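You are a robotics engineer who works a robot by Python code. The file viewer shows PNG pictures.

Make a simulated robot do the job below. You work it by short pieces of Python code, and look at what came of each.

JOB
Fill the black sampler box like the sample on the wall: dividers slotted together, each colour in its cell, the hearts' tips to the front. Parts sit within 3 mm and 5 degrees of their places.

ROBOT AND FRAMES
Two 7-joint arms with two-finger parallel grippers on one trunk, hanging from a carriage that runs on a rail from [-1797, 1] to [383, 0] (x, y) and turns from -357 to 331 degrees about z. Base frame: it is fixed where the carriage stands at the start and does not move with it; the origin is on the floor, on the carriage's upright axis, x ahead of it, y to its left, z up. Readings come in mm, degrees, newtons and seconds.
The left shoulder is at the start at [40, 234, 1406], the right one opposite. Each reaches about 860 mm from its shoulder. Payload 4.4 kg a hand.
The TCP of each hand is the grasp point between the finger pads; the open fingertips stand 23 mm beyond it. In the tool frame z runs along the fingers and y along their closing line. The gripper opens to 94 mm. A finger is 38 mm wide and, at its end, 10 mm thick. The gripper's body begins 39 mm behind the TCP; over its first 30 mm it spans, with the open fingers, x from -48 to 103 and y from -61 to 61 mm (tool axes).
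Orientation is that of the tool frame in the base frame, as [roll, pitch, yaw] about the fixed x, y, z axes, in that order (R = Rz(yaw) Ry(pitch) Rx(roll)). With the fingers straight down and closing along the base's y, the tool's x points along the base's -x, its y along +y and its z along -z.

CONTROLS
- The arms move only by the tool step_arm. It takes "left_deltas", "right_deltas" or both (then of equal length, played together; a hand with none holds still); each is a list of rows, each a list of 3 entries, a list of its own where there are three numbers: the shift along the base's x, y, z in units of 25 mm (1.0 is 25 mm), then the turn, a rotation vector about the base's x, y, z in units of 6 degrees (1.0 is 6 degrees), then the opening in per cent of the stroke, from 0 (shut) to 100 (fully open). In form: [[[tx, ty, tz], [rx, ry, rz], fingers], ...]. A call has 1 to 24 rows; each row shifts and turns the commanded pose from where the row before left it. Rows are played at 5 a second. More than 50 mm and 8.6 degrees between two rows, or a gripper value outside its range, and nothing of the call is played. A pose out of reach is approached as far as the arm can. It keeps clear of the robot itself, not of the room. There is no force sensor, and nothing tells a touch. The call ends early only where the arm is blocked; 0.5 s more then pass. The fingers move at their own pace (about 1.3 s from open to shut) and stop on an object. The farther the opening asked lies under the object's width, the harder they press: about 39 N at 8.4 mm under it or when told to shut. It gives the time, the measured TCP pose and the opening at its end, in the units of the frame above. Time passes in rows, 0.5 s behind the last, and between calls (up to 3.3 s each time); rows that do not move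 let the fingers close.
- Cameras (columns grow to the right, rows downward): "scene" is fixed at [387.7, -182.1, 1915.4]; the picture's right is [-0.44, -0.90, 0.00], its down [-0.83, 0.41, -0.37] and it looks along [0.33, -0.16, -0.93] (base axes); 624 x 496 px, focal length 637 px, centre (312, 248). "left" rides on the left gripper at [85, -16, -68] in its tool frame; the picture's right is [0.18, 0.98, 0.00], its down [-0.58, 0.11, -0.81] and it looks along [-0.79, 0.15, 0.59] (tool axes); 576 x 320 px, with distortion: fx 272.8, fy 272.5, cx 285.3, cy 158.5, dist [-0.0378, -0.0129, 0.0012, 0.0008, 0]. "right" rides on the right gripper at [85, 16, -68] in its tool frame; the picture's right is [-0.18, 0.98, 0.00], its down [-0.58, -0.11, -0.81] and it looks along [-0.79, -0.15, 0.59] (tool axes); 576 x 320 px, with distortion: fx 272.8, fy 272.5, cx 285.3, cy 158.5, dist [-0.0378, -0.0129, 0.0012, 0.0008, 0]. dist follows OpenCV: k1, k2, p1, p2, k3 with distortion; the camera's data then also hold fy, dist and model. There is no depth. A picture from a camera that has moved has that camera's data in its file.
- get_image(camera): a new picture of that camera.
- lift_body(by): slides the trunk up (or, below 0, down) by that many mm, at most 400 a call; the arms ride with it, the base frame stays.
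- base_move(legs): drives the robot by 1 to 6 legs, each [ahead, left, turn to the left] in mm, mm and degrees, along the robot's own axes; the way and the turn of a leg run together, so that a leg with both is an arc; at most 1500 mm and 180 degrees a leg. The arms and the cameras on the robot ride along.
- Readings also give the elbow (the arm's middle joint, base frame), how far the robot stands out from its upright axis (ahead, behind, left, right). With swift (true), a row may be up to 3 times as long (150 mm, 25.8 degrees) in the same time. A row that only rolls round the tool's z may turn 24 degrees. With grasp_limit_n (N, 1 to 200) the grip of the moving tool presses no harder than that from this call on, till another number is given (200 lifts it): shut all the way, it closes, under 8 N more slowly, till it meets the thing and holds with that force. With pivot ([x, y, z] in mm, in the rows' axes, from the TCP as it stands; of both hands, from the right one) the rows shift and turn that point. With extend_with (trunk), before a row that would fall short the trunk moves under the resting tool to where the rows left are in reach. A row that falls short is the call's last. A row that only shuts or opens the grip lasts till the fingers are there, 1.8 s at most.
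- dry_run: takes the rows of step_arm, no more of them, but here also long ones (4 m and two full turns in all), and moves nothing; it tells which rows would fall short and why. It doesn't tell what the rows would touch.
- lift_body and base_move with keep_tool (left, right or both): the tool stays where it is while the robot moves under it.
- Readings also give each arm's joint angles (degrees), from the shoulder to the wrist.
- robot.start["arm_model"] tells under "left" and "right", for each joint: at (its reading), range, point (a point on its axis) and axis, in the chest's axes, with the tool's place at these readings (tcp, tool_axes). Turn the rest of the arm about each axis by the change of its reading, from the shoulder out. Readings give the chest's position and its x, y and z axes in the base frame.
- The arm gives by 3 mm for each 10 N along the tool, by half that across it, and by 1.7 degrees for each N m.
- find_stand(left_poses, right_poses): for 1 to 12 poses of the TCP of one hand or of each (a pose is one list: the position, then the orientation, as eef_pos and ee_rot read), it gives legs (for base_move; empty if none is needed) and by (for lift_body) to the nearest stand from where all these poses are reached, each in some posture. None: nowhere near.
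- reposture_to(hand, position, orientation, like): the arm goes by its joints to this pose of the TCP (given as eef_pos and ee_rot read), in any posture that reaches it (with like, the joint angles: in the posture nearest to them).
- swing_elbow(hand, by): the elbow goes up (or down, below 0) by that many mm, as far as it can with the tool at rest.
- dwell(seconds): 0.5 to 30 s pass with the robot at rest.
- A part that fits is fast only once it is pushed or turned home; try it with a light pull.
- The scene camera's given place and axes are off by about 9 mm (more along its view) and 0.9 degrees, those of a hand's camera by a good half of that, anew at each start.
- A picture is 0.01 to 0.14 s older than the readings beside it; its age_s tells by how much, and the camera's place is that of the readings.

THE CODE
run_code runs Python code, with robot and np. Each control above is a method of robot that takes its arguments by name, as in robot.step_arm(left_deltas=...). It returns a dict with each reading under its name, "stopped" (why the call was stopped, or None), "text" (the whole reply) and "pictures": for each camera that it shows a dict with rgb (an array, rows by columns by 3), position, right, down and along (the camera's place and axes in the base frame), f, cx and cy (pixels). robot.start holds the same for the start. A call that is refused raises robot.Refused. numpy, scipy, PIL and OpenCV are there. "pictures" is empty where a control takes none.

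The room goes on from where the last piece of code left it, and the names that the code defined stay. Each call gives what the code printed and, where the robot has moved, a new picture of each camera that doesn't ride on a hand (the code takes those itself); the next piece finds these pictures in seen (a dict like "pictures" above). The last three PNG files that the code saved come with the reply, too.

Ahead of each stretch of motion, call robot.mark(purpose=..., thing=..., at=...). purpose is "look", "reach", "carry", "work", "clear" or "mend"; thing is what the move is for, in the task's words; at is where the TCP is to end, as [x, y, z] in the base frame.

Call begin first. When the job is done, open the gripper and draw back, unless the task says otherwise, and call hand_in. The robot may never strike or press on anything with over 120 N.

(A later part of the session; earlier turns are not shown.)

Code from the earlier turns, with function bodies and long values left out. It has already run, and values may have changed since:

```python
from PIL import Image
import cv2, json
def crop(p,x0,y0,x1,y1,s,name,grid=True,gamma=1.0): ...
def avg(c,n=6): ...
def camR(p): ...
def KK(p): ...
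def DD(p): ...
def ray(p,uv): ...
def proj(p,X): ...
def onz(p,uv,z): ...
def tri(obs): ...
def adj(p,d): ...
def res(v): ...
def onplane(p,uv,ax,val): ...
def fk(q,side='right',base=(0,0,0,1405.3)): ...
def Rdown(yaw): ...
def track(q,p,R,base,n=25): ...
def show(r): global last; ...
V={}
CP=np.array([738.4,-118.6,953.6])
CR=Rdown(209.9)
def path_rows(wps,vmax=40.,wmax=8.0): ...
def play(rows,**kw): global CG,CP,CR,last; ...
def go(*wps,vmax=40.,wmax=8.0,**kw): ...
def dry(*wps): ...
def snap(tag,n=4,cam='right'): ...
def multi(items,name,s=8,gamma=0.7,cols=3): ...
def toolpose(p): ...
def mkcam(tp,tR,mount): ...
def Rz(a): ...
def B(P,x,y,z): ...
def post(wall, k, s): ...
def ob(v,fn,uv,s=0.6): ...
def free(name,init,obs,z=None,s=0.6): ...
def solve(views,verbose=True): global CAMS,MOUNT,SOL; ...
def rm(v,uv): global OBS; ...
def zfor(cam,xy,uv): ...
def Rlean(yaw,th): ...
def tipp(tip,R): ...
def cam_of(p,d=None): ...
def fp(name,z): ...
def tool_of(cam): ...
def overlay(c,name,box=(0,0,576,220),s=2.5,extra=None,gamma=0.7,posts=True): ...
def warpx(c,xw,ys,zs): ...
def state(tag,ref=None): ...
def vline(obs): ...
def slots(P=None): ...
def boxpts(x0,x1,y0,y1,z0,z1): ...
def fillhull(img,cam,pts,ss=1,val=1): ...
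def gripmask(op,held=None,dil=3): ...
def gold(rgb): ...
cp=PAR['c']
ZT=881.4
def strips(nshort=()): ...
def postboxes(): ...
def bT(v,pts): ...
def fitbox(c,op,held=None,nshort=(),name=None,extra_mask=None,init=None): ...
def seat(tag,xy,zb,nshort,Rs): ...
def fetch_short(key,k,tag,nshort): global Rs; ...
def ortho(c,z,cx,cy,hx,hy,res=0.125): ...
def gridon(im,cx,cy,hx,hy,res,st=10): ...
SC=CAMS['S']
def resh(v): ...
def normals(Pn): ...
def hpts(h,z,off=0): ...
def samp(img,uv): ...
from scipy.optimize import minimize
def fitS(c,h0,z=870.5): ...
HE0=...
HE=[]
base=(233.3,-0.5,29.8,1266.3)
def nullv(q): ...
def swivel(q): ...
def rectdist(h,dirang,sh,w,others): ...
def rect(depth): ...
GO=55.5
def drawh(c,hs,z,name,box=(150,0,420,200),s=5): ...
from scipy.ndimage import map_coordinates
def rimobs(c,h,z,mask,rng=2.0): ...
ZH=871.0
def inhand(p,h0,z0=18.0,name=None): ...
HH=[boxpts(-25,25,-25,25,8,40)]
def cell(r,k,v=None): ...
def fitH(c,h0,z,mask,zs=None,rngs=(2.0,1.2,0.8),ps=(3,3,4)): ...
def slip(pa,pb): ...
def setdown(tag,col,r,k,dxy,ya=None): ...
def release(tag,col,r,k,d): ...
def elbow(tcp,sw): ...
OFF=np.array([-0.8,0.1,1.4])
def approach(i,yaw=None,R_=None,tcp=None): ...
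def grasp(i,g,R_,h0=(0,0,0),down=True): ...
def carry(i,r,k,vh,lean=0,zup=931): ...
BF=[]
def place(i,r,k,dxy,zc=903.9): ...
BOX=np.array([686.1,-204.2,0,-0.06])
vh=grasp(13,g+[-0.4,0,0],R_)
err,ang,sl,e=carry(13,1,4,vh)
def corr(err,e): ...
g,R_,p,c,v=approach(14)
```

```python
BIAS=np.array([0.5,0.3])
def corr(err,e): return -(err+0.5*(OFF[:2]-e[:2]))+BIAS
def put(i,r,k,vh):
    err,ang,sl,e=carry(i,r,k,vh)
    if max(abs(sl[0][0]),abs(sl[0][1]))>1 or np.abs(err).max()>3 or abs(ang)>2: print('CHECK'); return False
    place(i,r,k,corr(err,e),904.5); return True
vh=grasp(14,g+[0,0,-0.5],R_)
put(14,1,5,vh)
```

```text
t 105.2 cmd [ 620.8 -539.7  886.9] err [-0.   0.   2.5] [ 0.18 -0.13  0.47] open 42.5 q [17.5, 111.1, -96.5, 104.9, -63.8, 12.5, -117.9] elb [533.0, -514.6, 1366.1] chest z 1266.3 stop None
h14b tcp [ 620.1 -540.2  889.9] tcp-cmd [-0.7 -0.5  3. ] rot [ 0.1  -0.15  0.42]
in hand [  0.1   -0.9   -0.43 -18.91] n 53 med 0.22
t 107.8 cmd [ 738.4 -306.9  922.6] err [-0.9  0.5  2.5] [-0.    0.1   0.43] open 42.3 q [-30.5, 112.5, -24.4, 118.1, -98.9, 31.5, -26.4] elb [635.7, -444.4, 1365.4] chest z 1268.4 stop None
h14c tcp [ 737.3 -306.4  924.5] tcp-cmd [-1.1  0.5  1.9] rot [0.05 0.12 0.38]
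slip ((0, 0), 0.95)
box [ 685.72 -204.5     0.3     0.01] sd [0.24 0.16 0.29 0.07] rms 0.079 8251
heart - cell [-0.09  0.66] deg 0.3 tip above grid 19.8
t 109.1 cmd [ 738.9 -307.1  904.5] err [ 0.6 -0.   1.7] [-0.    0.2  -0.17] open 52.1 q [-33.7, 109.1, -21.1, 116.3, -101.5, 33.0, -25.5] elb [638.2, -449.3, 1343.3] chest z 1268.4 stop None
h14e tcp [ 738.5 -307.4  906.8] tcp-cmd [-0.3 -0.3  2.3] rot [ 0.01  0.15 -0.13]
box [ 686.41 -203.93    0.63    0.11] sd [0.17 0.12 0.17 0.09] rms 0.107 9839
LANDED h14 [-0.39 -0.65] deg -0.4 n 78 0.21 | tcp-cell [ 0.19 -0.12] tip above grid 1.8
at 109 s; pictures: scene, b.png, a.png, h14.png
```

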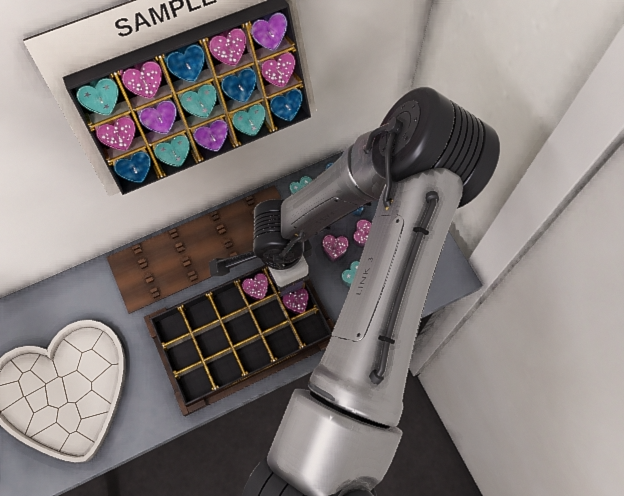

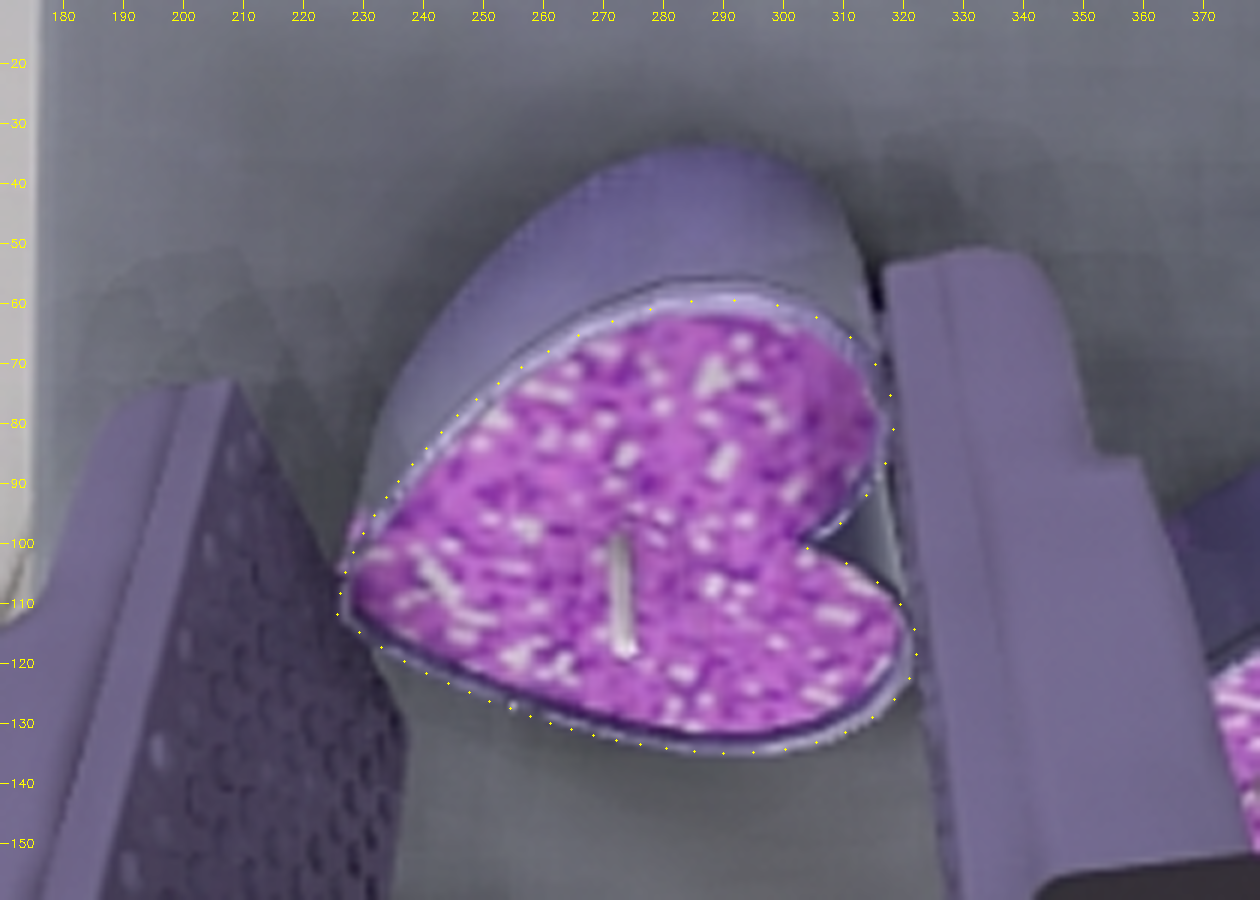

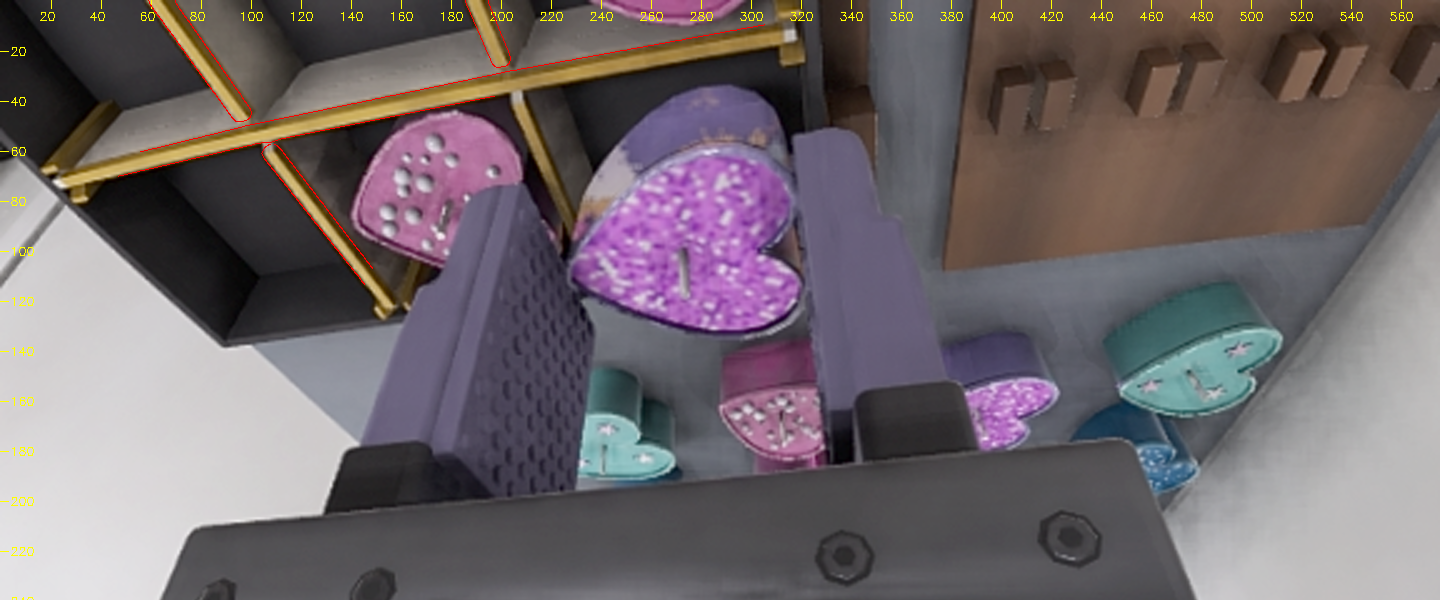

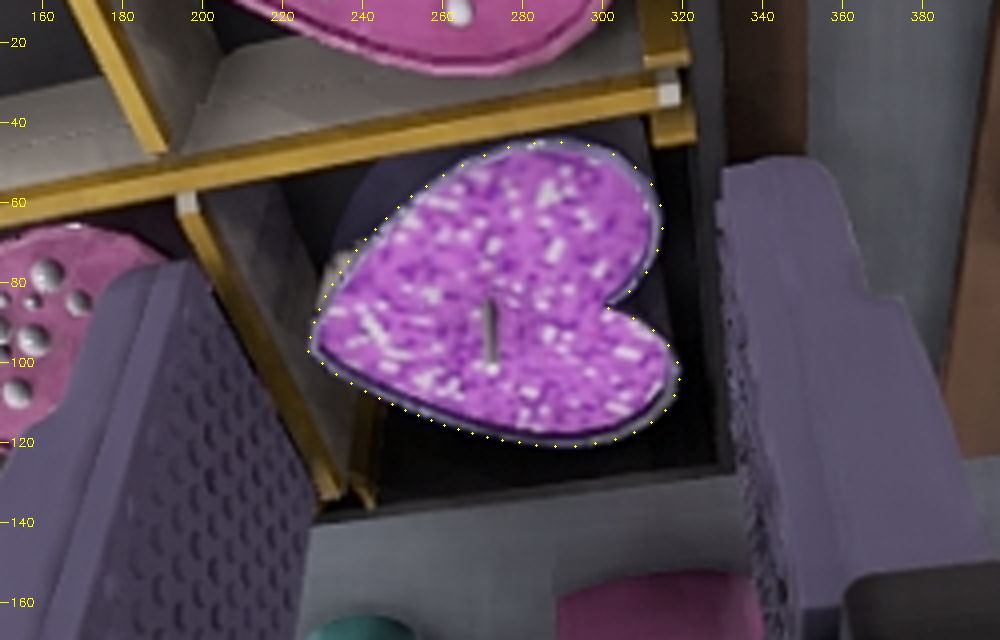

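```python
SP=[]
for y in np.arange(-415,-114,15):
    for t in np.linspace(0,1,16): SP.append([838+t*82,y,1166+t*214])
for y in np.arange(-400,-134,14):
    for t in np.linspace(0,1,12): SP.append([816+t*57,y,1194+t*148])
SP=np.array(SP)
def segd(a,b,Pn):
    t=np.clip((Pn-a)@(b-a)/((b-a)@(b-a)),0,1); return np.linalg.norm(Pn-a-t[:,None]*(b-a),axis=1).min()
def clear(q):
    _,_,P_,A=fk(q,base=base); E,W=P_[3],P_[5]
    ds=min(segd(P_[1],E,SP)-55,np.linalg.norm(SP-E,axis=1).min()-85,segd(E,W,SP)-45,np.linalg.norm(SP-W,axis=1).min()-60)
    wall=928-(W[0]+45*abs(A[5][0])+38*np.sqrt(1-A[5][0]**2))
    return round(ds),round(E[1]-85+635),round(wall)
def predict(seq,q=None):
    q=np.array(last['right_joint angles'] if q is None else q)
    for nm,p_,R_ in seq:
        q,e,P_=track(q,p_,R_,base); print(nm,q.round(0),'miss',round(e,1),'elb',P_[3].round(0),'sample/right/back',clear(q))
    return q
rem=[0,1,2,3,4,5,6,7,8,9,10,11]; order=[]
while len(rem)>3:
    cl={i:rectdist(HE[i],90,0,52,[HE[j] for j in rem if j!=i]) for i in rem if i>2}
    ok=[i for i in cl if cl[i]>3.5]; i=min(ok,key=lambda i:(round(HE[i][0]/64),-HE[i][1])) if ok else max(cl,key=cl.get)
    order.append((i,HE0[i][0],round(cl[i],1))); rem.remove(i)
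print(order)
```

```text
[(9, 'teal', np.float64(9.7)), (10, 'blue', np.float64(10.1)), (11, 'purple', np.float64(7.7)), (8, 'teal', np.float64(9.4)), (5, 'teal', np.float64(10.7)), (3, 'purple', np.float64(3.1)), (6, 'pink', np.float64(12.8)), (7, 'pink', np.float64(18.0)), (4, 'blue', np.float64(9.3))]
at 109 s; pictures: none, as the robot has not moved
```

```python
PLAN=[(9,-1,4),(10,-1,5),(11,-1,3),(8,0,3),(5,-1,2),(3,0,2),(6,1,2),(7,0,1),(4,0,4)]
seq=[]
for i,r,k in PLAN: seq+=[(f'h{i}',[HE[i][0],HE[i][1],910],Rdown(90+HE[i][2])),(f'  c{r}{k}',np.r_[cell(r,k),915],Rdown(90))]
predict(seq)
OFF=np.array([-0.8,-0.1,1.7])
def pick(i):
    h=HE[i]; R_=Rdown(90+h[2]); g=np.array([h[0],h[1],888.8])-OFF
    p0=CP.copy(); d=g[:2]-p0[:2]; u=d/np.linalg.norm(d)
    rows,_,_,_=path_rows(((p0+[0,0,16],CR,GO,1),(np.r_[g[:2]-u*10,g[2]+30],R_,GO),(g+[0,0,18],R_,GO,1),(g+[0,0,3],R_,GO,3),(g,R_,GO,1),(g,R_,0,1)))
    t=robot.dry_run(right_deltas=rows)['text']
    if 'every row' not in t: print(t); raise RuntimeError('reach')
    robot.mark(purpose='reach',thing=HE0[i][0]+' heart',at=[float(x) for x in g])
    play(rows); print('clear',clear(last['right_joint angles']))
    return grasp(i,g,R_,down=False)
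vh=pick(9); put(9,-1,4,vh)
```

```text
h9 [-31. 119. -49. 115. -93.   6. -58.] miss 0.0 elb [ 640. -427. 1396.] sample/right/back (104, 123, 185)
  c-14 [  -9.   99.  -41.  136. -126.   50.   -3.] miss 0.0 elb [ 595. -493. 1298.] sample/right/back (154, 57, 247)
h10 [ -52.  127.  -51.  107. -108.  -18.  -29.] miss 0.0 elb [ 691. -371. 1378.] sample/right/back (89, 179, 189)
  c-15 [  -5.  106.  -54.  133. -126.   38.   -6.] miss 0.0 elb [ 588. -490. 1345.] sample/right/back (154, 60, 245)
h11 [ -49.  121.  -57.   97. -125.  -23.  -49.] miss 0.0 elb [ 672. -406. 1365.] sample/right/back (112, 144, 196)
  c-13 [  -5.   85.  -36.  138. -125.   68.   -4.] miss 0.0 elb [ 588. -496. 1217.] sample/right/back (156, 54, 246)
h8 [   6.  106.  -71.   89.  -55.   31. -140.] miss 0.0 elb [ 569. -502. 1343.] sample/right/back (120, 48, 139)
  c03 [ -13.   78.  -17.  130. -120.   76.  -16.] miss 0.0 elb [ 573. -496. 1173.] sample/right/back (115, 54, 188)
h5 [  -3.  100.  -54.   75.  -54.   41. -113.] miss 0.0 elb [ 588. -498. 1304.] sample/right/back (106, 52, 73)
  c-12 [  -9.   62.  -18.  138. -129.   93.  -11.] miss 0.0 elb [ 546. -467. 1080.] sample/right/back (156, 83, 242)
h3 [ -46.   73.   28.   93. -104.   72.  -52.] miss 0.0 elb [ 520. -523. 1178.] sample/right/back (38, 27, 63)
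  c02 [  -1.   64.  -22.  130. -124.   91.  -16.] miss 0.0 elb [ 572. -458. 1091.] sample/right/back (115, 92, 188)
h6 [ -55.   63.   39.  106. -110.   76.  -29.] miss 0.0 elb [ 458. -536. 1159.] sample/right/back (70, 14, 125)
  c12 [ -66.  119.   21.  121. -107.   44.   -1.] miss 0.0 elb [ 706. -372. 1317.] sample/right/back (48, 178, 145)
h7 [  -7.  109.  -58.   99.  -66.   26. -125.] miss 0.0 elb [ 589. -486. 1358.] sample/right/back (84, 64, 132)
  c01 [ -66.  131.   21.  128. -116.   41.   22.] miss 21.2 elb [ 733. -302. 1343.] sample/right/back (46, 248, 179)
h4 [-16. 103. -41.  85. -61.  37. -80.] miss 0.0 elb [ 604. -484. 1324.] sample/right/back (61, 66, 73)
  c04 [ -40.  112.  -15.  128. -118.   36.   -2.] miss 0.0 elb [ 652. -434. 1349.] sample/right/back (98, 116, 196)
t 112.8 cmd [ 684.8 -421.7  887.1] err [1.2 0.8 2.5] [-0.13  0.06  0.14] open 42.5 q [-23.1, 112.6, -51.3, 113.4, -99.1, 13.4, -56.1] elb [619.6, -457.7, 1370.1] chest z 1264.9 stop None
clear (117, 90, 185)
h9b tcp [ 685.1 -421.4  888.9] tcp-cmd [0.3 0.3 1.8] rot [-0.12  0.04  0.14]
in hand [  0.34  -0.53   0.54 -17.93] n 61 med 0.25
t 114.9 cmd [ 634.8 -255.2  922.3] err [0.5 0.5 4.1] [-0.2  0.   0.3] open 42.5 q [-5.3, 100.1, -44.1, 137.7, -124.2, 50.8, -3.4] elb [594.8, -493.7, 1309.0] chest z 1265.0 stop None
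h9c tcp [ 634.7 -255.1  925.9] tcp-cmd [-0.   0.2  3.6] rot [-0.12 -0.02  0.35]
slip ((0, 0), 0.88)
box [ 686.09 -204.79   -0.11   -0.19] sd [0.23 0.21 0.3  0.09] rms 0.056 7744
heart - cell [0.89 0.68] deg 0.5 tip above grid 21.6
t 116.2 cmd [ 634.8 -255.5  904.5] err [ 1.1 -0.9  1. ] [ 0.   0.  -0.1] open 52.4 q [-6.1, 97.1, -44.6, 135.4, -126.2, 51.2, -3.5] elb [592.9, -497.6, 1286.1] chest z 1265.0 stop None
h9e tcp [ 635.3 -256.6  906.4] tcp-cmd [ 0.5 -1.1  1.9] rot [ 0.03  0.04 -0.06]
box [ 685.63 -204.36   -0.27    0.28] sd [0.09 0.09 0.13 0.07] rms 0.099 11832
LANDED h9 [ 1.19 -1.25] deg -0.6 n 94 0.16 | tcp-cell [ 1.14 -0.24] tip above grid 2.3
at 116 s; pictures: scene, b.png, a.png, h9.png
```

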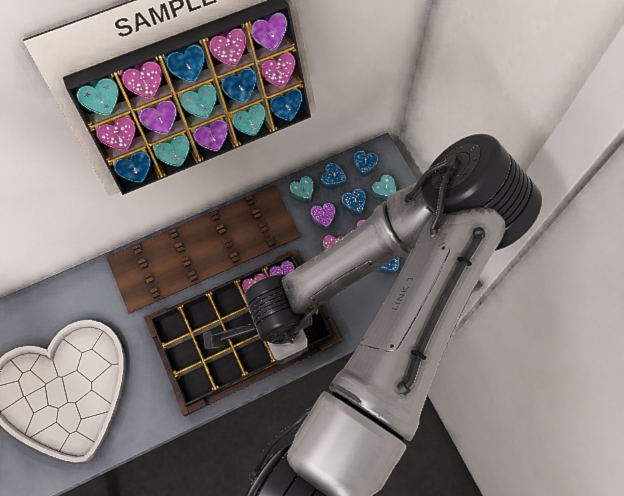

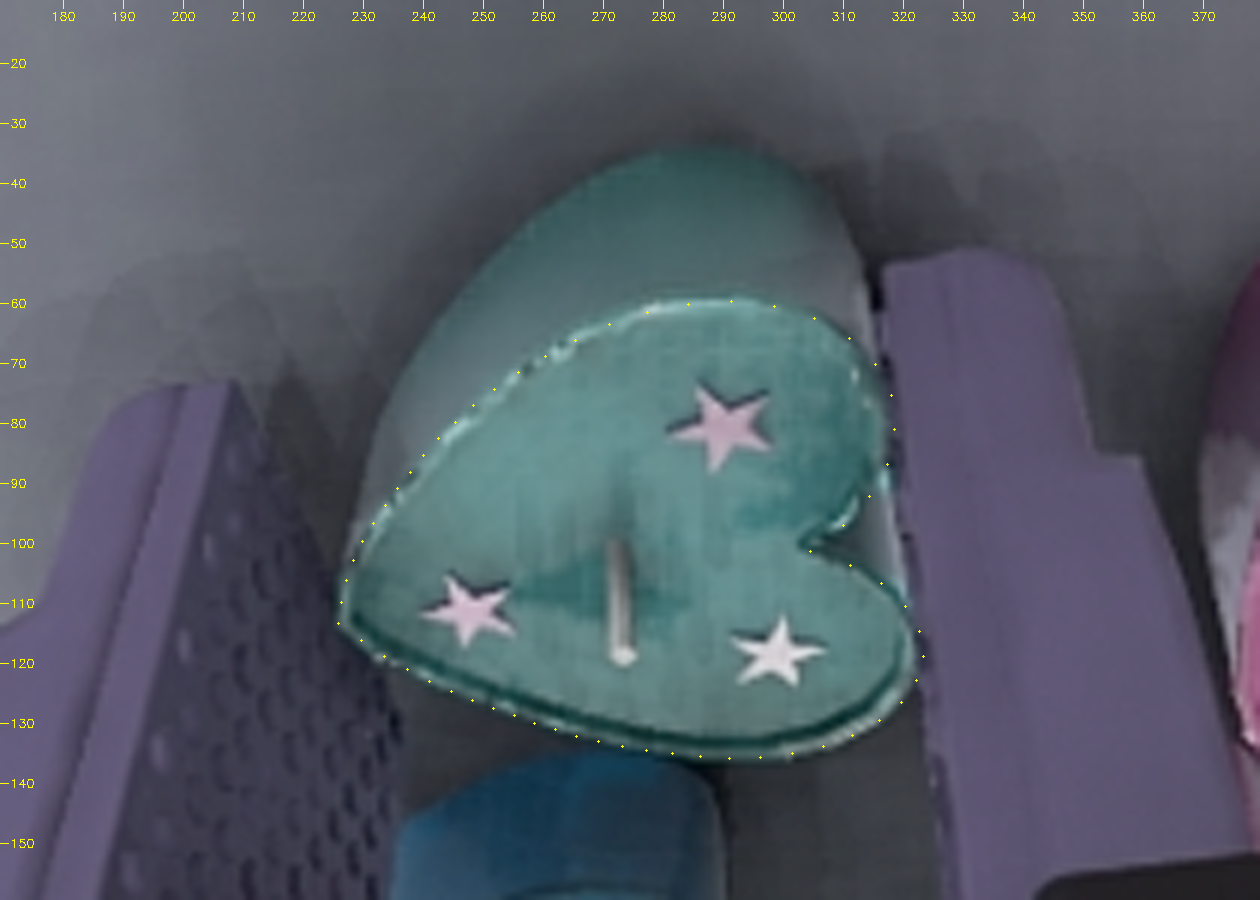

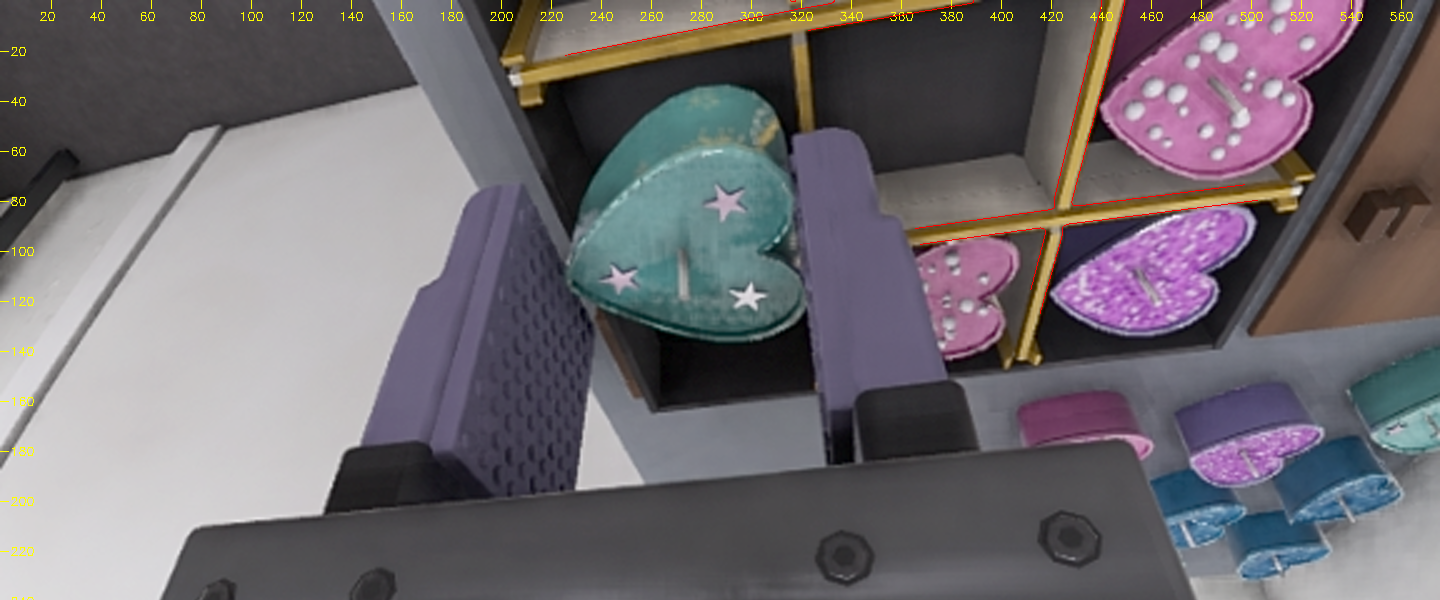

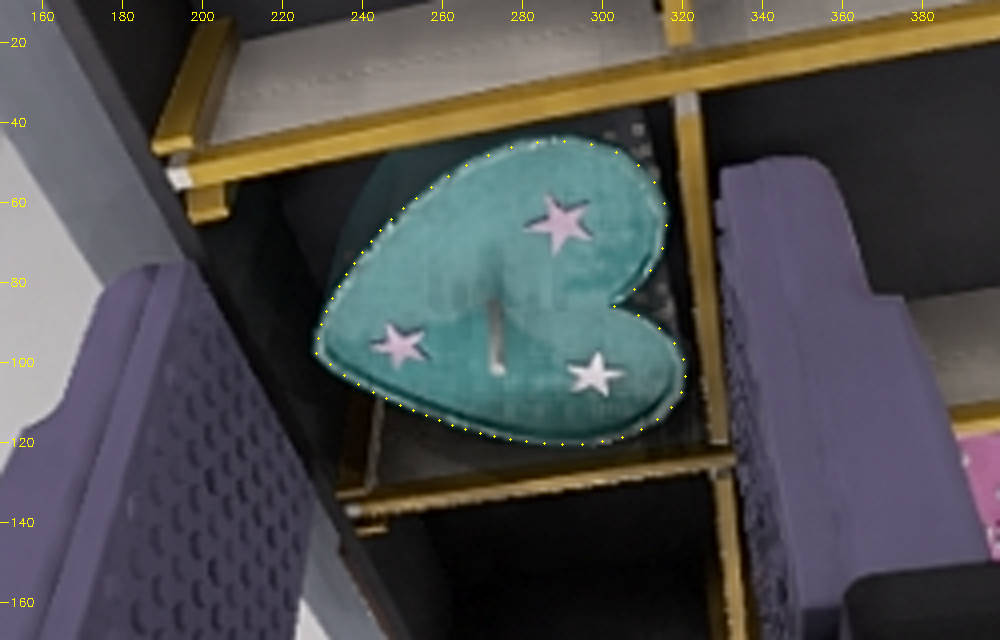

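```python
BIAS=np.array([0.3,0.5])
def corr(err,e): return -(err+0.3*(OFF[:2]-e[:2]))+BIAS
vh=pick(10)
def scenecheck(cells,name='a.png'):
    cs=dict(SC); cs['rgb']=avg('scene',8)['rgb']
    G=gold(cs['rgb']); St=strips((1,2,3,4))
    pts=np.array([[sx*cp/2,y,ZT-0.7] for sx in (-1,1) for y in np.arange(-122,123,2.)]+[[x,(2.5-k)*cp,ZT-0.7] for k in (1,2,3,4) for x in np.arange(-70,71,2.)])
    a=cs['rgb'].astype(np.float32); Gm=cv2.GaussianBlur(np.clip(np.minimum(a[...,0],a[...,1])-a[...,2],0,None),(0,0),0.6)
    f=lambda v:-map_coordinates(Gm,proj(cs,bT([v[0],v[1],0,v[2]],pts)).T[::-1],order=3).mean()
    x0=BOX[[0,1,3]]; s_=minimize(f,x0,method='Nelder-Mead',options=dict(initial_simplex=x0+np.vstack([np.zeros(3),np.diag([1,1,.3])]),xatol=.01,fatol=1e-4)); v=np.array([s_.x[0],s_.x[1],0,s_.x[2]]); print('scene box',v.round(2))
    g=a.max(2)*(1-0.7*G); cs2=dict(cs); cs2['rgb']=np.repeat(g[...,None],3,2)
    im=gridon(ortho(cs,878,686,-204,90,140,0.22),686,-204,90,140,0.22,20)
    for r,k in cells:
        h=fitS(cs2,np.r_[cell(r,k,v),0],878.0); print((r,k),(h[:2]-cell(r,k,v)).round(1),round(h[2]-v[3],1))
        q=hpts(np.r_[cell(r,k,v),v[3]],0); cv2.polylines(im,[np.c_[(-64-q[:,1])/.22,(776-q[:,0])/.22].round().astype(np.int32)],True,(255,255,0),1)
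    Image.fromarray(im).save(name)
scenecheck([(0,5),(1,4),(1,5),(-1,4)])
```

```text
t 120.6 cmd [ 685.  -485.8  887.1] err [ 1.  -0.2  2.3] [ 0.08  0.12 -0.15] open 42.1 q [-8.2, 109.5, -66.8, 104.6, -69.0, 14.7, -84.8] elb [589.5, -486.1, 1364.6] chest z 1265.5 stop None
clear (144, 64, 194)
h10b tcp [ 685.6 -486.6  889. ] tcp-cmd [ 0.7 -0.8  1.9] rot [ 0.08  0.13 -0.09]
in hand [  0.02  -0.06  -0.84 -17.99] n 46 med 0.31
scene box [ 686.35 -203.68    0.     -0.13]
(0, 5) [-1.7 -0.7] -0.3
(1, 4) [-0.8 -0.9] 0.2
(1, 5) [ 0.1 -0.8] 0.4
(-1, 4) [ 0.8 -1.2] 0.8
at 121 s; pictures: scene, b.png, a.png
```

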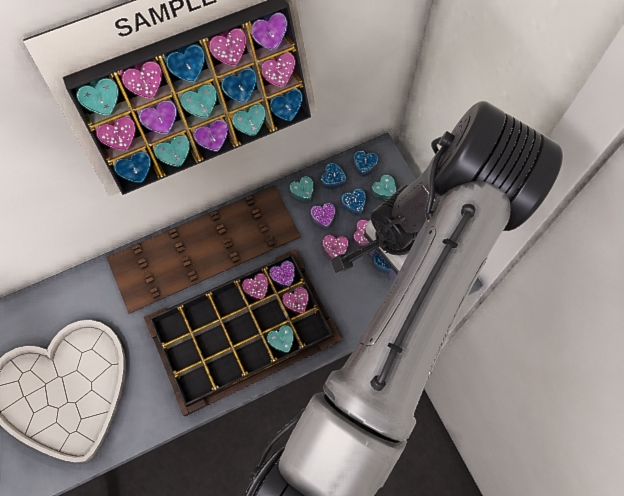

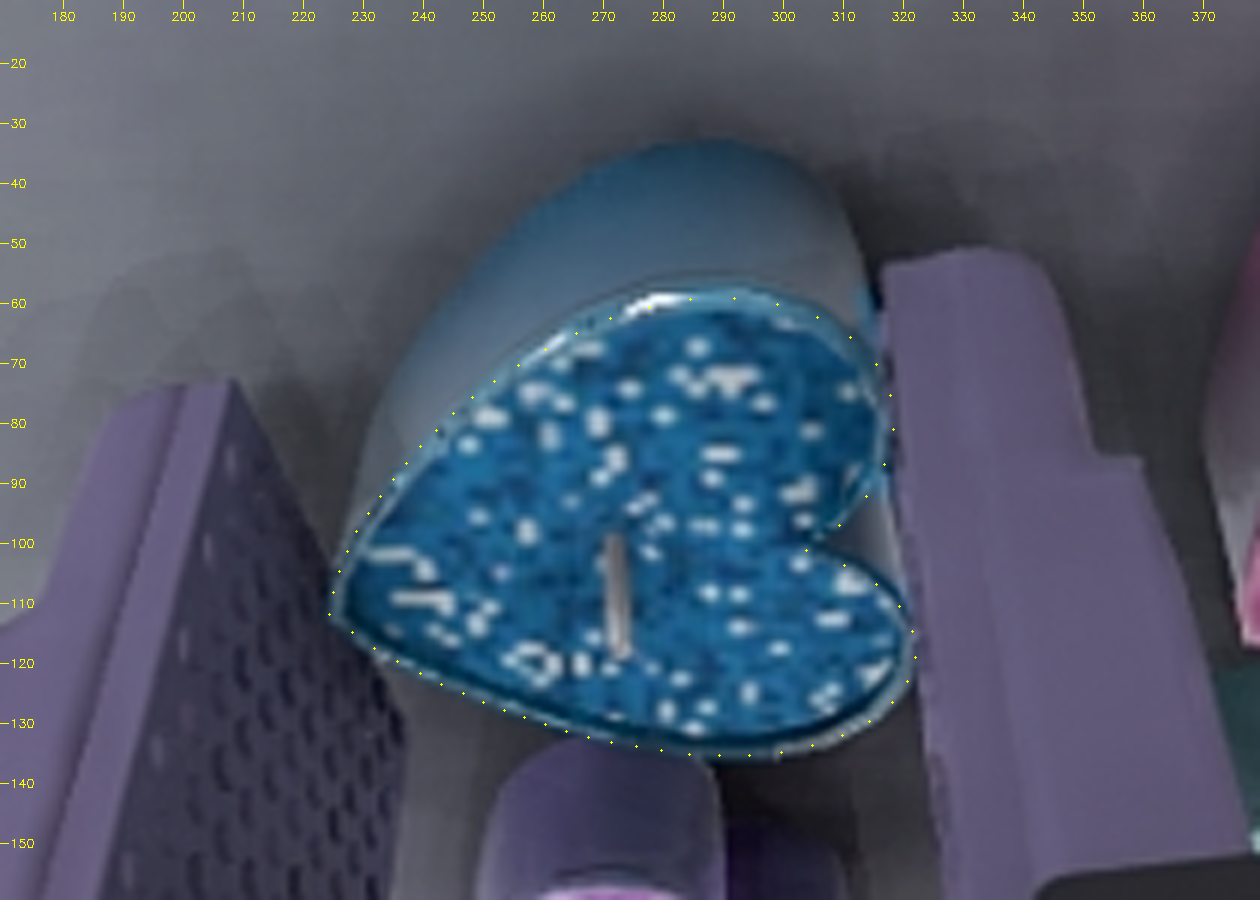

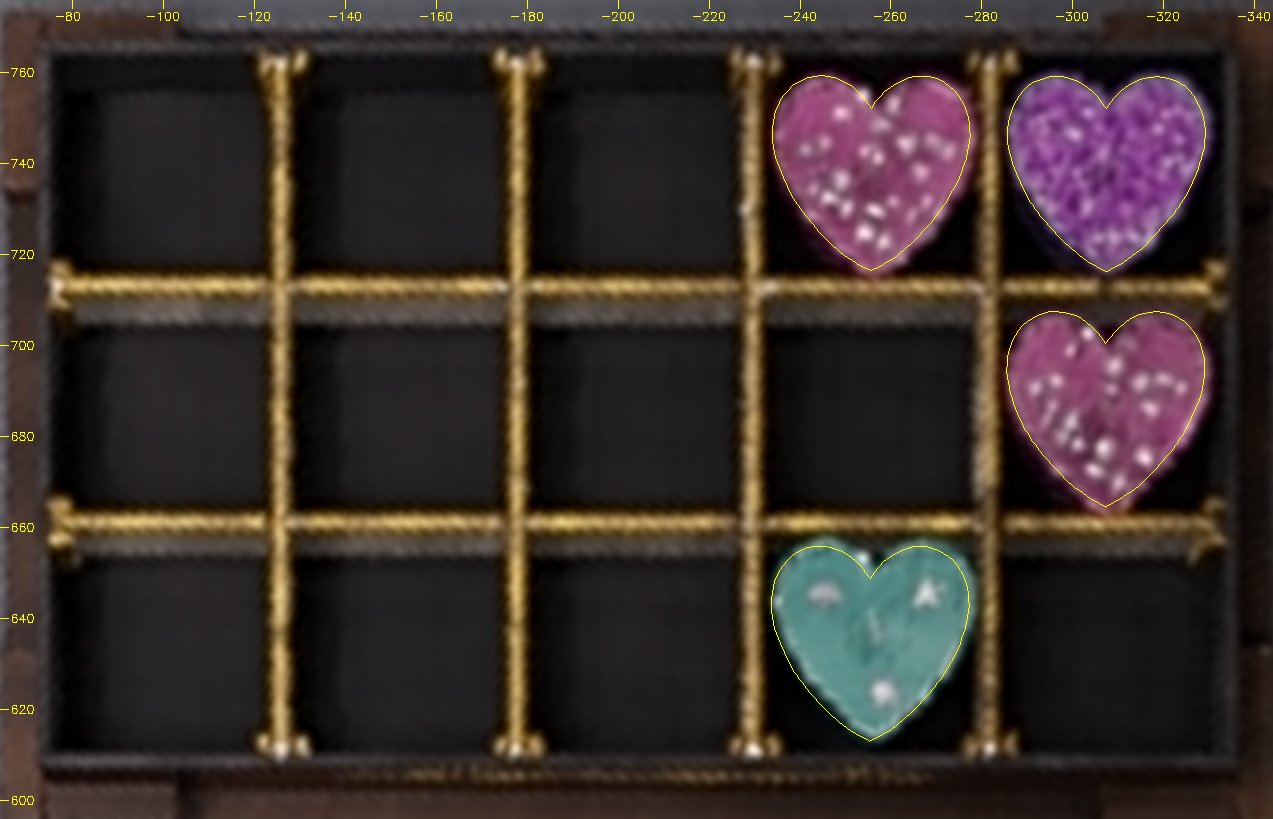

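```python
BIAS=np.array([0.3,1.0]); BOX=np.array([686.1,-204.0,0,-0.06])
vh[2]*=0.3
if put(10,-1,5,vh):
    vh=pick(11); vh[2]*=0.5
    put(11,-1,3,vh)
```

```text
t 123.1 cmd [ 635.  -307.3  922.3] err [-0.7  0.7  1.6] [-0.1  -0.    0.01] open 42.1 q [-4.4, 107.7, -54.0, 134.3, -125.1, 37.4, -6.8] elb [588.4, -488.9, 1354.6] chest z 1265.9 stop None
h10c tcp [ 634.5 -307.9  923.6] tcp-cmd [-0.5 -0.7  1.3] rot [-0.07  0.03 -0.05]
slip ((0, 0), 0.99)
box [ 685.87 -204.53    0.29   -0.02] sd [0.33 0.24 0.43 0.15] rms 0.043 4093
heart - cell [ 0.4  -0.02] deg -0.1 tip above grid 18.9
t 124.7 cmd [ 635.  -306.4  904.5] err [ 1.1 -1.3  0.4] [-0.    0.1   0.01] open 52.0 q [-4.9, 104.4, -54.1, 132.3, -126.9, 38.6, -6.6] elb [592.4, -490.7, 1331.4] chest z 1265.9 stop None
h10e tcp [ 635.3 -307.6  905.2] tcp-cmd [ 0.3 -1.2  0.7] rot [0.07 0.13 0.04]
box [ 685.73 -204.96   -0.48    0.43] sd [0.14 0.12 0.19 0.08] rms 0.098 8327
LANDED h10 [0.45 0.92] deg -0.8 n 85 0.13 | tcp-cell [0.52 1.23] tip above grid 1.3
t 129.2 cmd [ 684.8 -549.8  887.1] err [ 1.5 -0.8  2. ] [ 0.15  0.14 -0.08] open 42.4 q [-51.2, 117.6, -52.4, 94.6, -128.2, -20.8, -46.4] elb [671.2, -414.6, 1346.7] chest z 1267.1 stop None
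clear (109, 133, 196)
h11b tcp [ 685.3 -550.3  888.5] tcp-cmd [ 0.6 -0.5  1.4] rot [ 0.17  0.15 -0.08]
in hand [  0.16  -0.05   3.53 -17.48] n 45 med 0.24
t 132.3 cmd [ 635.  -203.8  922.3] err [ 0.8 -1.5  1.9] [-0.   -0.1   0.02] open 42.4 q [-5.1, 87.2, -34.8, 138.7, -124.0, 67.3, -1.8] elb [587.0, -495.8, 1230.5] chest z 1266.3 stop None
h11c tcp [ 635.6 -205.7  923.9] tcp-cmd [ 0.6 -1.9  1.6] rot [ 0.02 -0.18  0.07]
slip ((0, 0), 0.95)
box [ 685.69 -205.02   -1.42   -0.09] sd [0.13 0.16 0.21 0.08] rms 0.086 10125
heart - cell [ 1.9  -0.82] deg 0.1 tip above grid 20.9
t 133.7 cmd [ 633.8 -202.5  904.5] err [ 0.7 -0.4  1.7] [-0.   -0.1   0.02] open 52.5 q [-5.6, 83.9, -35.8, 136.9, -126.7, 68.2, -2.4] elb [585.9, -494.0, 1208.0] chest z 1266.3 stop None
h11e tcp [ 633.4 -203.3  906.2] tcp-cmd [-0.5 -0.8  1.7] rot [ 0.01 -0.18  0.09]
box [ 685.45 -205.15   -0.18   -0.03] sd [0.06 0.09 0.11 0.06] rms 0.101 13963
LANDED h11 [-0.43  1.68] deg -2.1 n 86 0.11 | tcp-cell [-0.35  1.79] tip above grid 2.0
at 134 s; pictures: scene, b.png, a.png, h11.png
```

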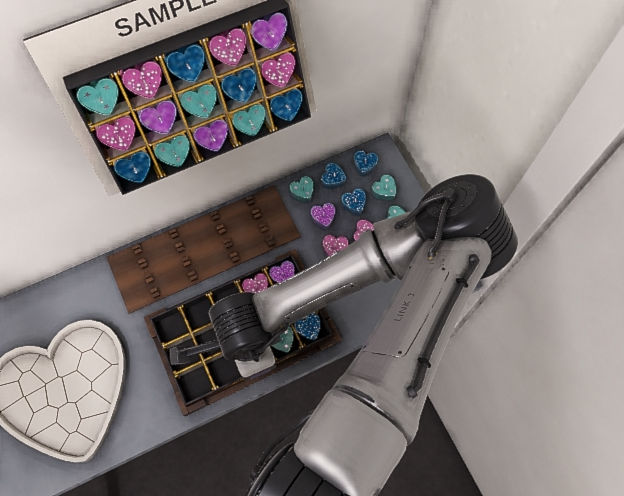

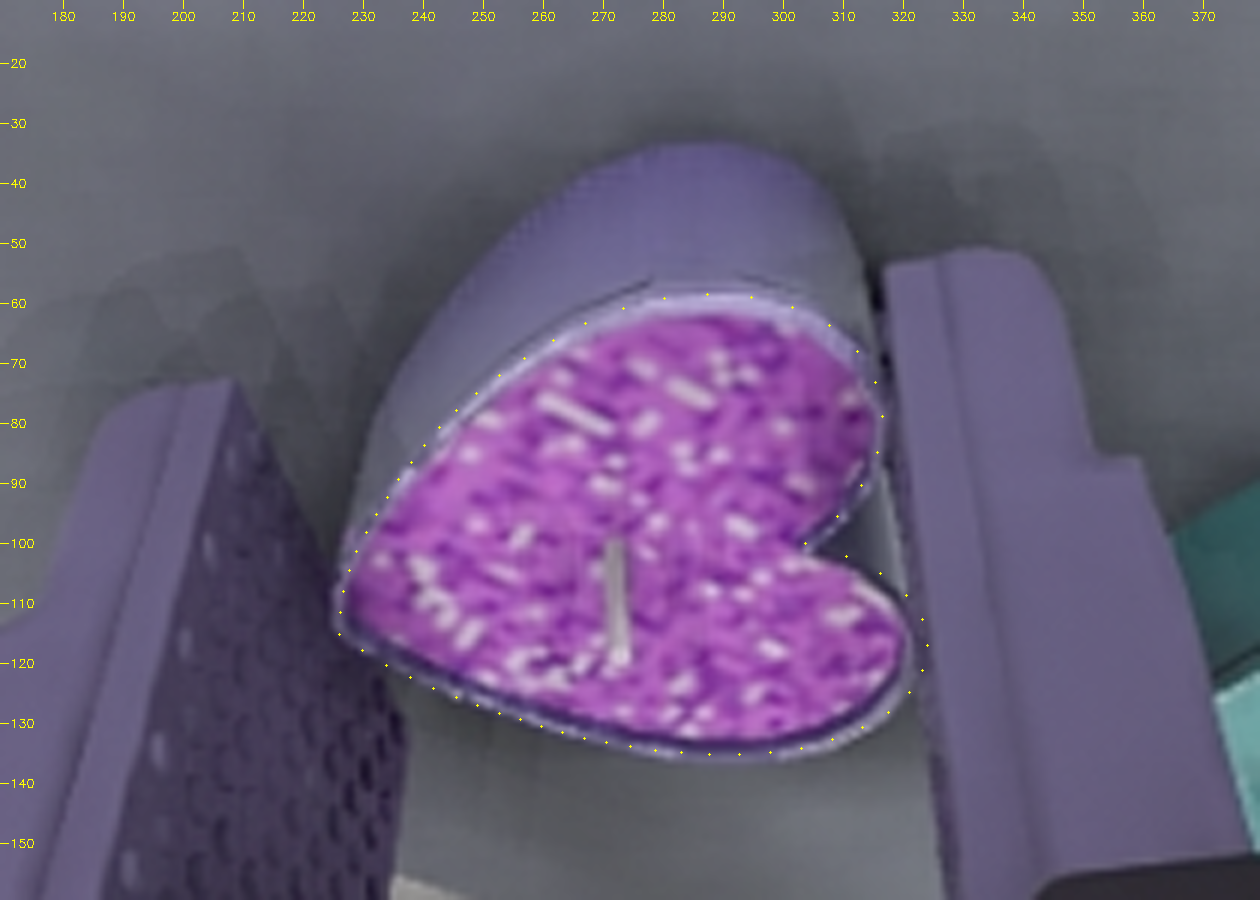

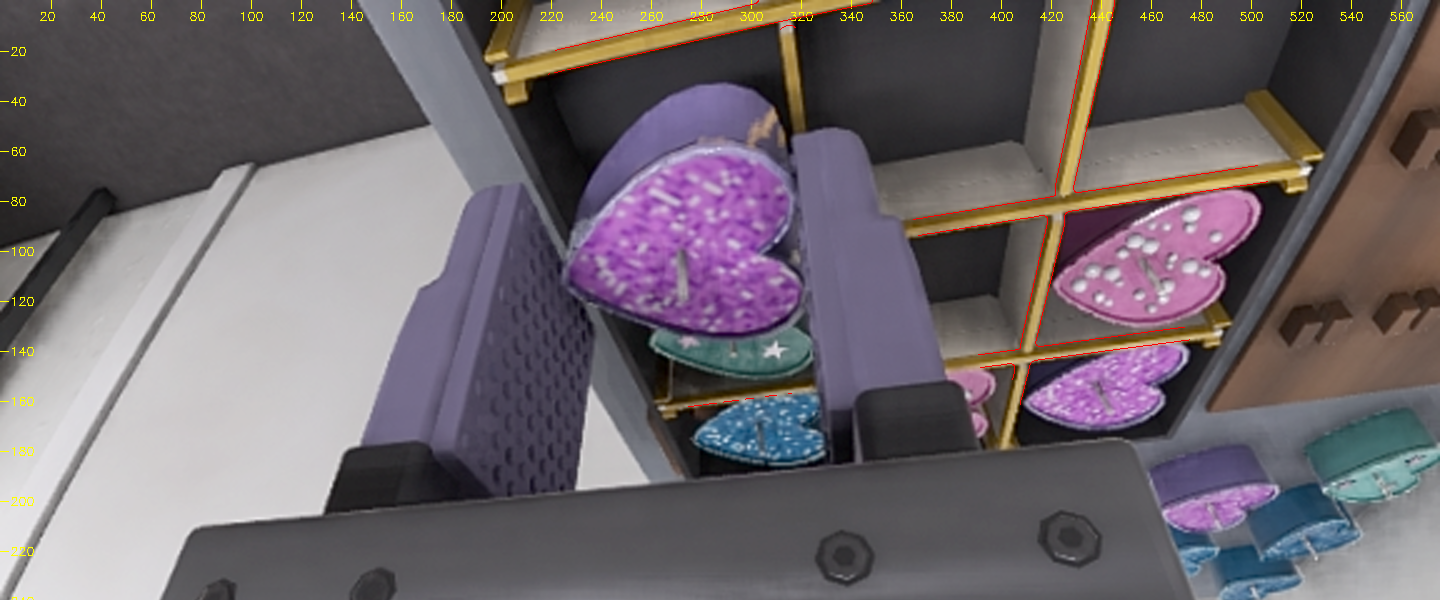

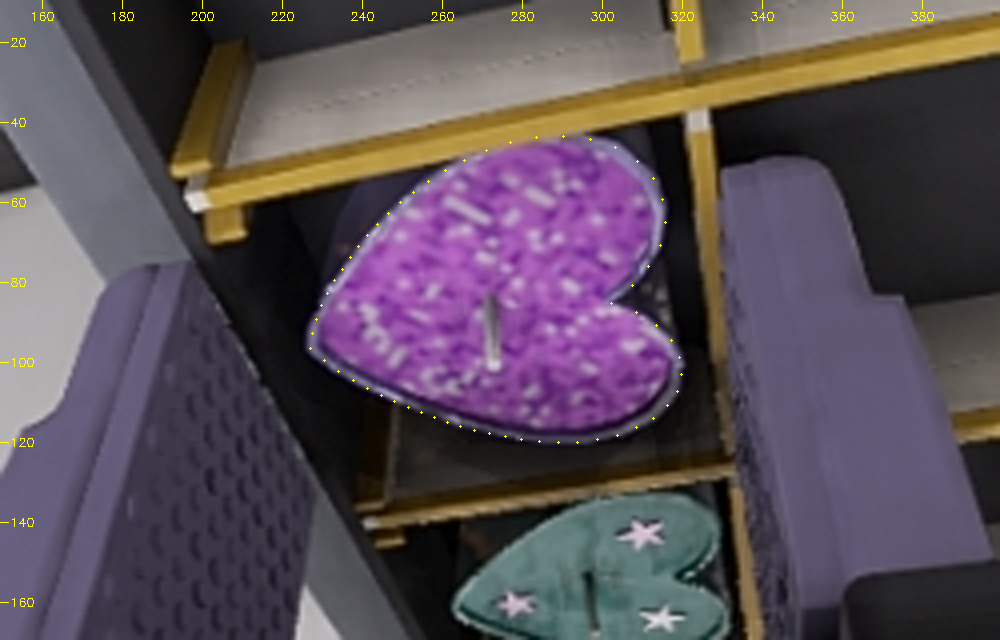

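```python
BIAS=np.array([0.3,0.55])
def sq(vh): return np.array([0.2,vh[1],0.,vh[3]])
def pre(i,r,k): 
    return predict([(f'h{i}',[HE[i][0],HE[i][1],910],Rdown(90+HE[i][2])),(f'  c{r}{k}',np.r_[cell(r,k),915],Rdown(90))])
pre(8,0,3)
if put(8,0,3,sq(pick(8))):
    pre(5,-1,2)
    put(5,-1,2,sq(pick(5)))
```

```text
h8 [   6.  106.  -71.   89.  -54.   30. -140.] miss 0.0 elb [ 570. -502. 1343.] sample/right/back (120, 48, 139)
  c03 [ -16.   76.  -13.  130. -120.   78.  -17.] miss 0.0 elb [ 566. -496. 1162.] sample/right/back (115, 54, 188)
t 138.4 cmd [ 748.9 -539.9  887.1] err [-0.1  1.1  1. ] [0.   0.   0.13] open 42.3 q [6.2, 103.1, -71.4, 86.7, -56.3, 29.7, -139.6] elb [573.0, -503.8, 1324.1] chest z 1267.9 stop None
clear (134, 46, 141)
h8b tcp [ 748.3 -539.1  888. ] tcp-cmd [-0.6  0.8  0.9] rot [-0.01 -0.02  0.15]
in hand [  0.36  -0.54   1.06 -17.01] n 60 med 0.19
t 141.5 cmd [ 686.7 -203.4  922.3] err [1.  0.7 0.2] [ 0.   -0.1   0.46] open 42.3 q [-52.6, 109.4, 5.7, 130.4, -116.5, 46.4, 1.2] elb [667.6, -429.7, 1318.9] chest z 1266.6 stop None
h8c tcp [ 687.2 -202.7  922.4] tcp-cmd [0.5 0.6 0.1] rot [ 0.02 -0.1   0.45]
slip ((0, 0), 0.88)
box [ 685.55 -204.66   -0.8    -0.18] sd [0.12 0.12 0.2  0.06] rms 0.085 7365
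heart - cell [1.85 1.4 ] deg 0.6 tip above grid 18.8
t 142.9 cmd [ 685.5 -204.   904.5] err [ 2.  -0.   0.7] [ 0.   -0.2   0.16] open 52.6 q [-58.5, 110.1, 8.6, 128.8, -119.3, 44.5, 3.4] elb [674.1, -422.9, 1309.0] chest z 1266.6 stop None
h8e tcp [ 686.6 -204.   904.8] tcp-cmd [ 1.1 -0.   0.3] rot [ 0.08 -0.17  0.16]
box [ 686.57 -204.22   -0.32   -0.21] sd [0.06 0.09 0.13 0.04] rms 0.103 10761
LANDED h8 [-0.03 -0.73] deg -0.4 n 87 0.19 | tcp-cell [0.06 0.2 ] tip above grid 0.7
h5 [  -6.  100.  -52.   75.  -53.   41. -114.] miss 0.0 elb [ 591. -496. 1306.] sample/right/back (105, 54, 72)
  c-12 [ -66.  120.   16.  138. -129.   48.   25.] miss 13.9 elb [ 707. -369. 1317.] sample/right/back (61, 181, 231)
t 147.8 cmd [ 812.7 -549.9  887.1] err [ 2.4  0.1 -0.7] [-0.03  0.1   0.15] open 42.1 q [-4.0, 96.0, -51.8, 71.4, -57.2, 41.8, -112.6] elb [588.3, -497.6, 1280.5] chest z 1267.9 stop None
clear (114, 51, 72)
h5b tcp [ 814.8 -550.   886.4] tcp-cmd [ 2.  -0.2 -0.7] rot [-0.02  0.05  0.11]
in hand [  0.74   1.73   0.89 -15.41] n 63 med 0.12
t 151.3 cmd [ 635.  -153.8  922.3] err [ 1.2 -0.1  0.7] [0.1  0.   0.26] open 42.1 q [-64.7, 119.0, 14.4, 138.5, -127.4, 47.5, 23.7] elb [705.5, -373.7, 1319.2] chest z 1265.3 stop None
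h5c tcp [ 635.5 -154.8  923.1] tcp-cmd [ 0.5 -1.   0.8] rot [0.14 0.02 0.26]
slip ((0, 0), 0.88)
box [ 686.25 -204.49   -0.11   -0.23] sd [0.1  0.14 0.19 0.07] rms 0.097 10457
heart - cell [ 0.96 -0.46] deg 0.4 tip above grid 18.8
t 152.8 cmd [ 634.7 -153.1  904.5] err [ 1.5 -0.1  0.1] [0.2  0.1  0.36] open 52.5 q [-66.5, 128.8, 8.7, 136.2, -135.4, 39.0, 36.0] elb [729.6, -318.2, 1336.3] chest z 1267.4 stop None
h5e tcp [ 635.7 -153.2  904.7] tcp-cmd [ 1.  -0.1  0.2] rot [0.24 0.1  0.33]
box [ 685.99 -203.69   -0.55    0.04] sd [0.08 0.08 0.1  0.06] rms 0.113 14620
LANDED h5 [ 1.23 -0.65] deg -0.6 n 94 0.17 | tcp-cell [ 1.48 -1.2 ] tip above grid 0.9
at 153 s; pictures: scene, b.png, a.png, h5.png
```

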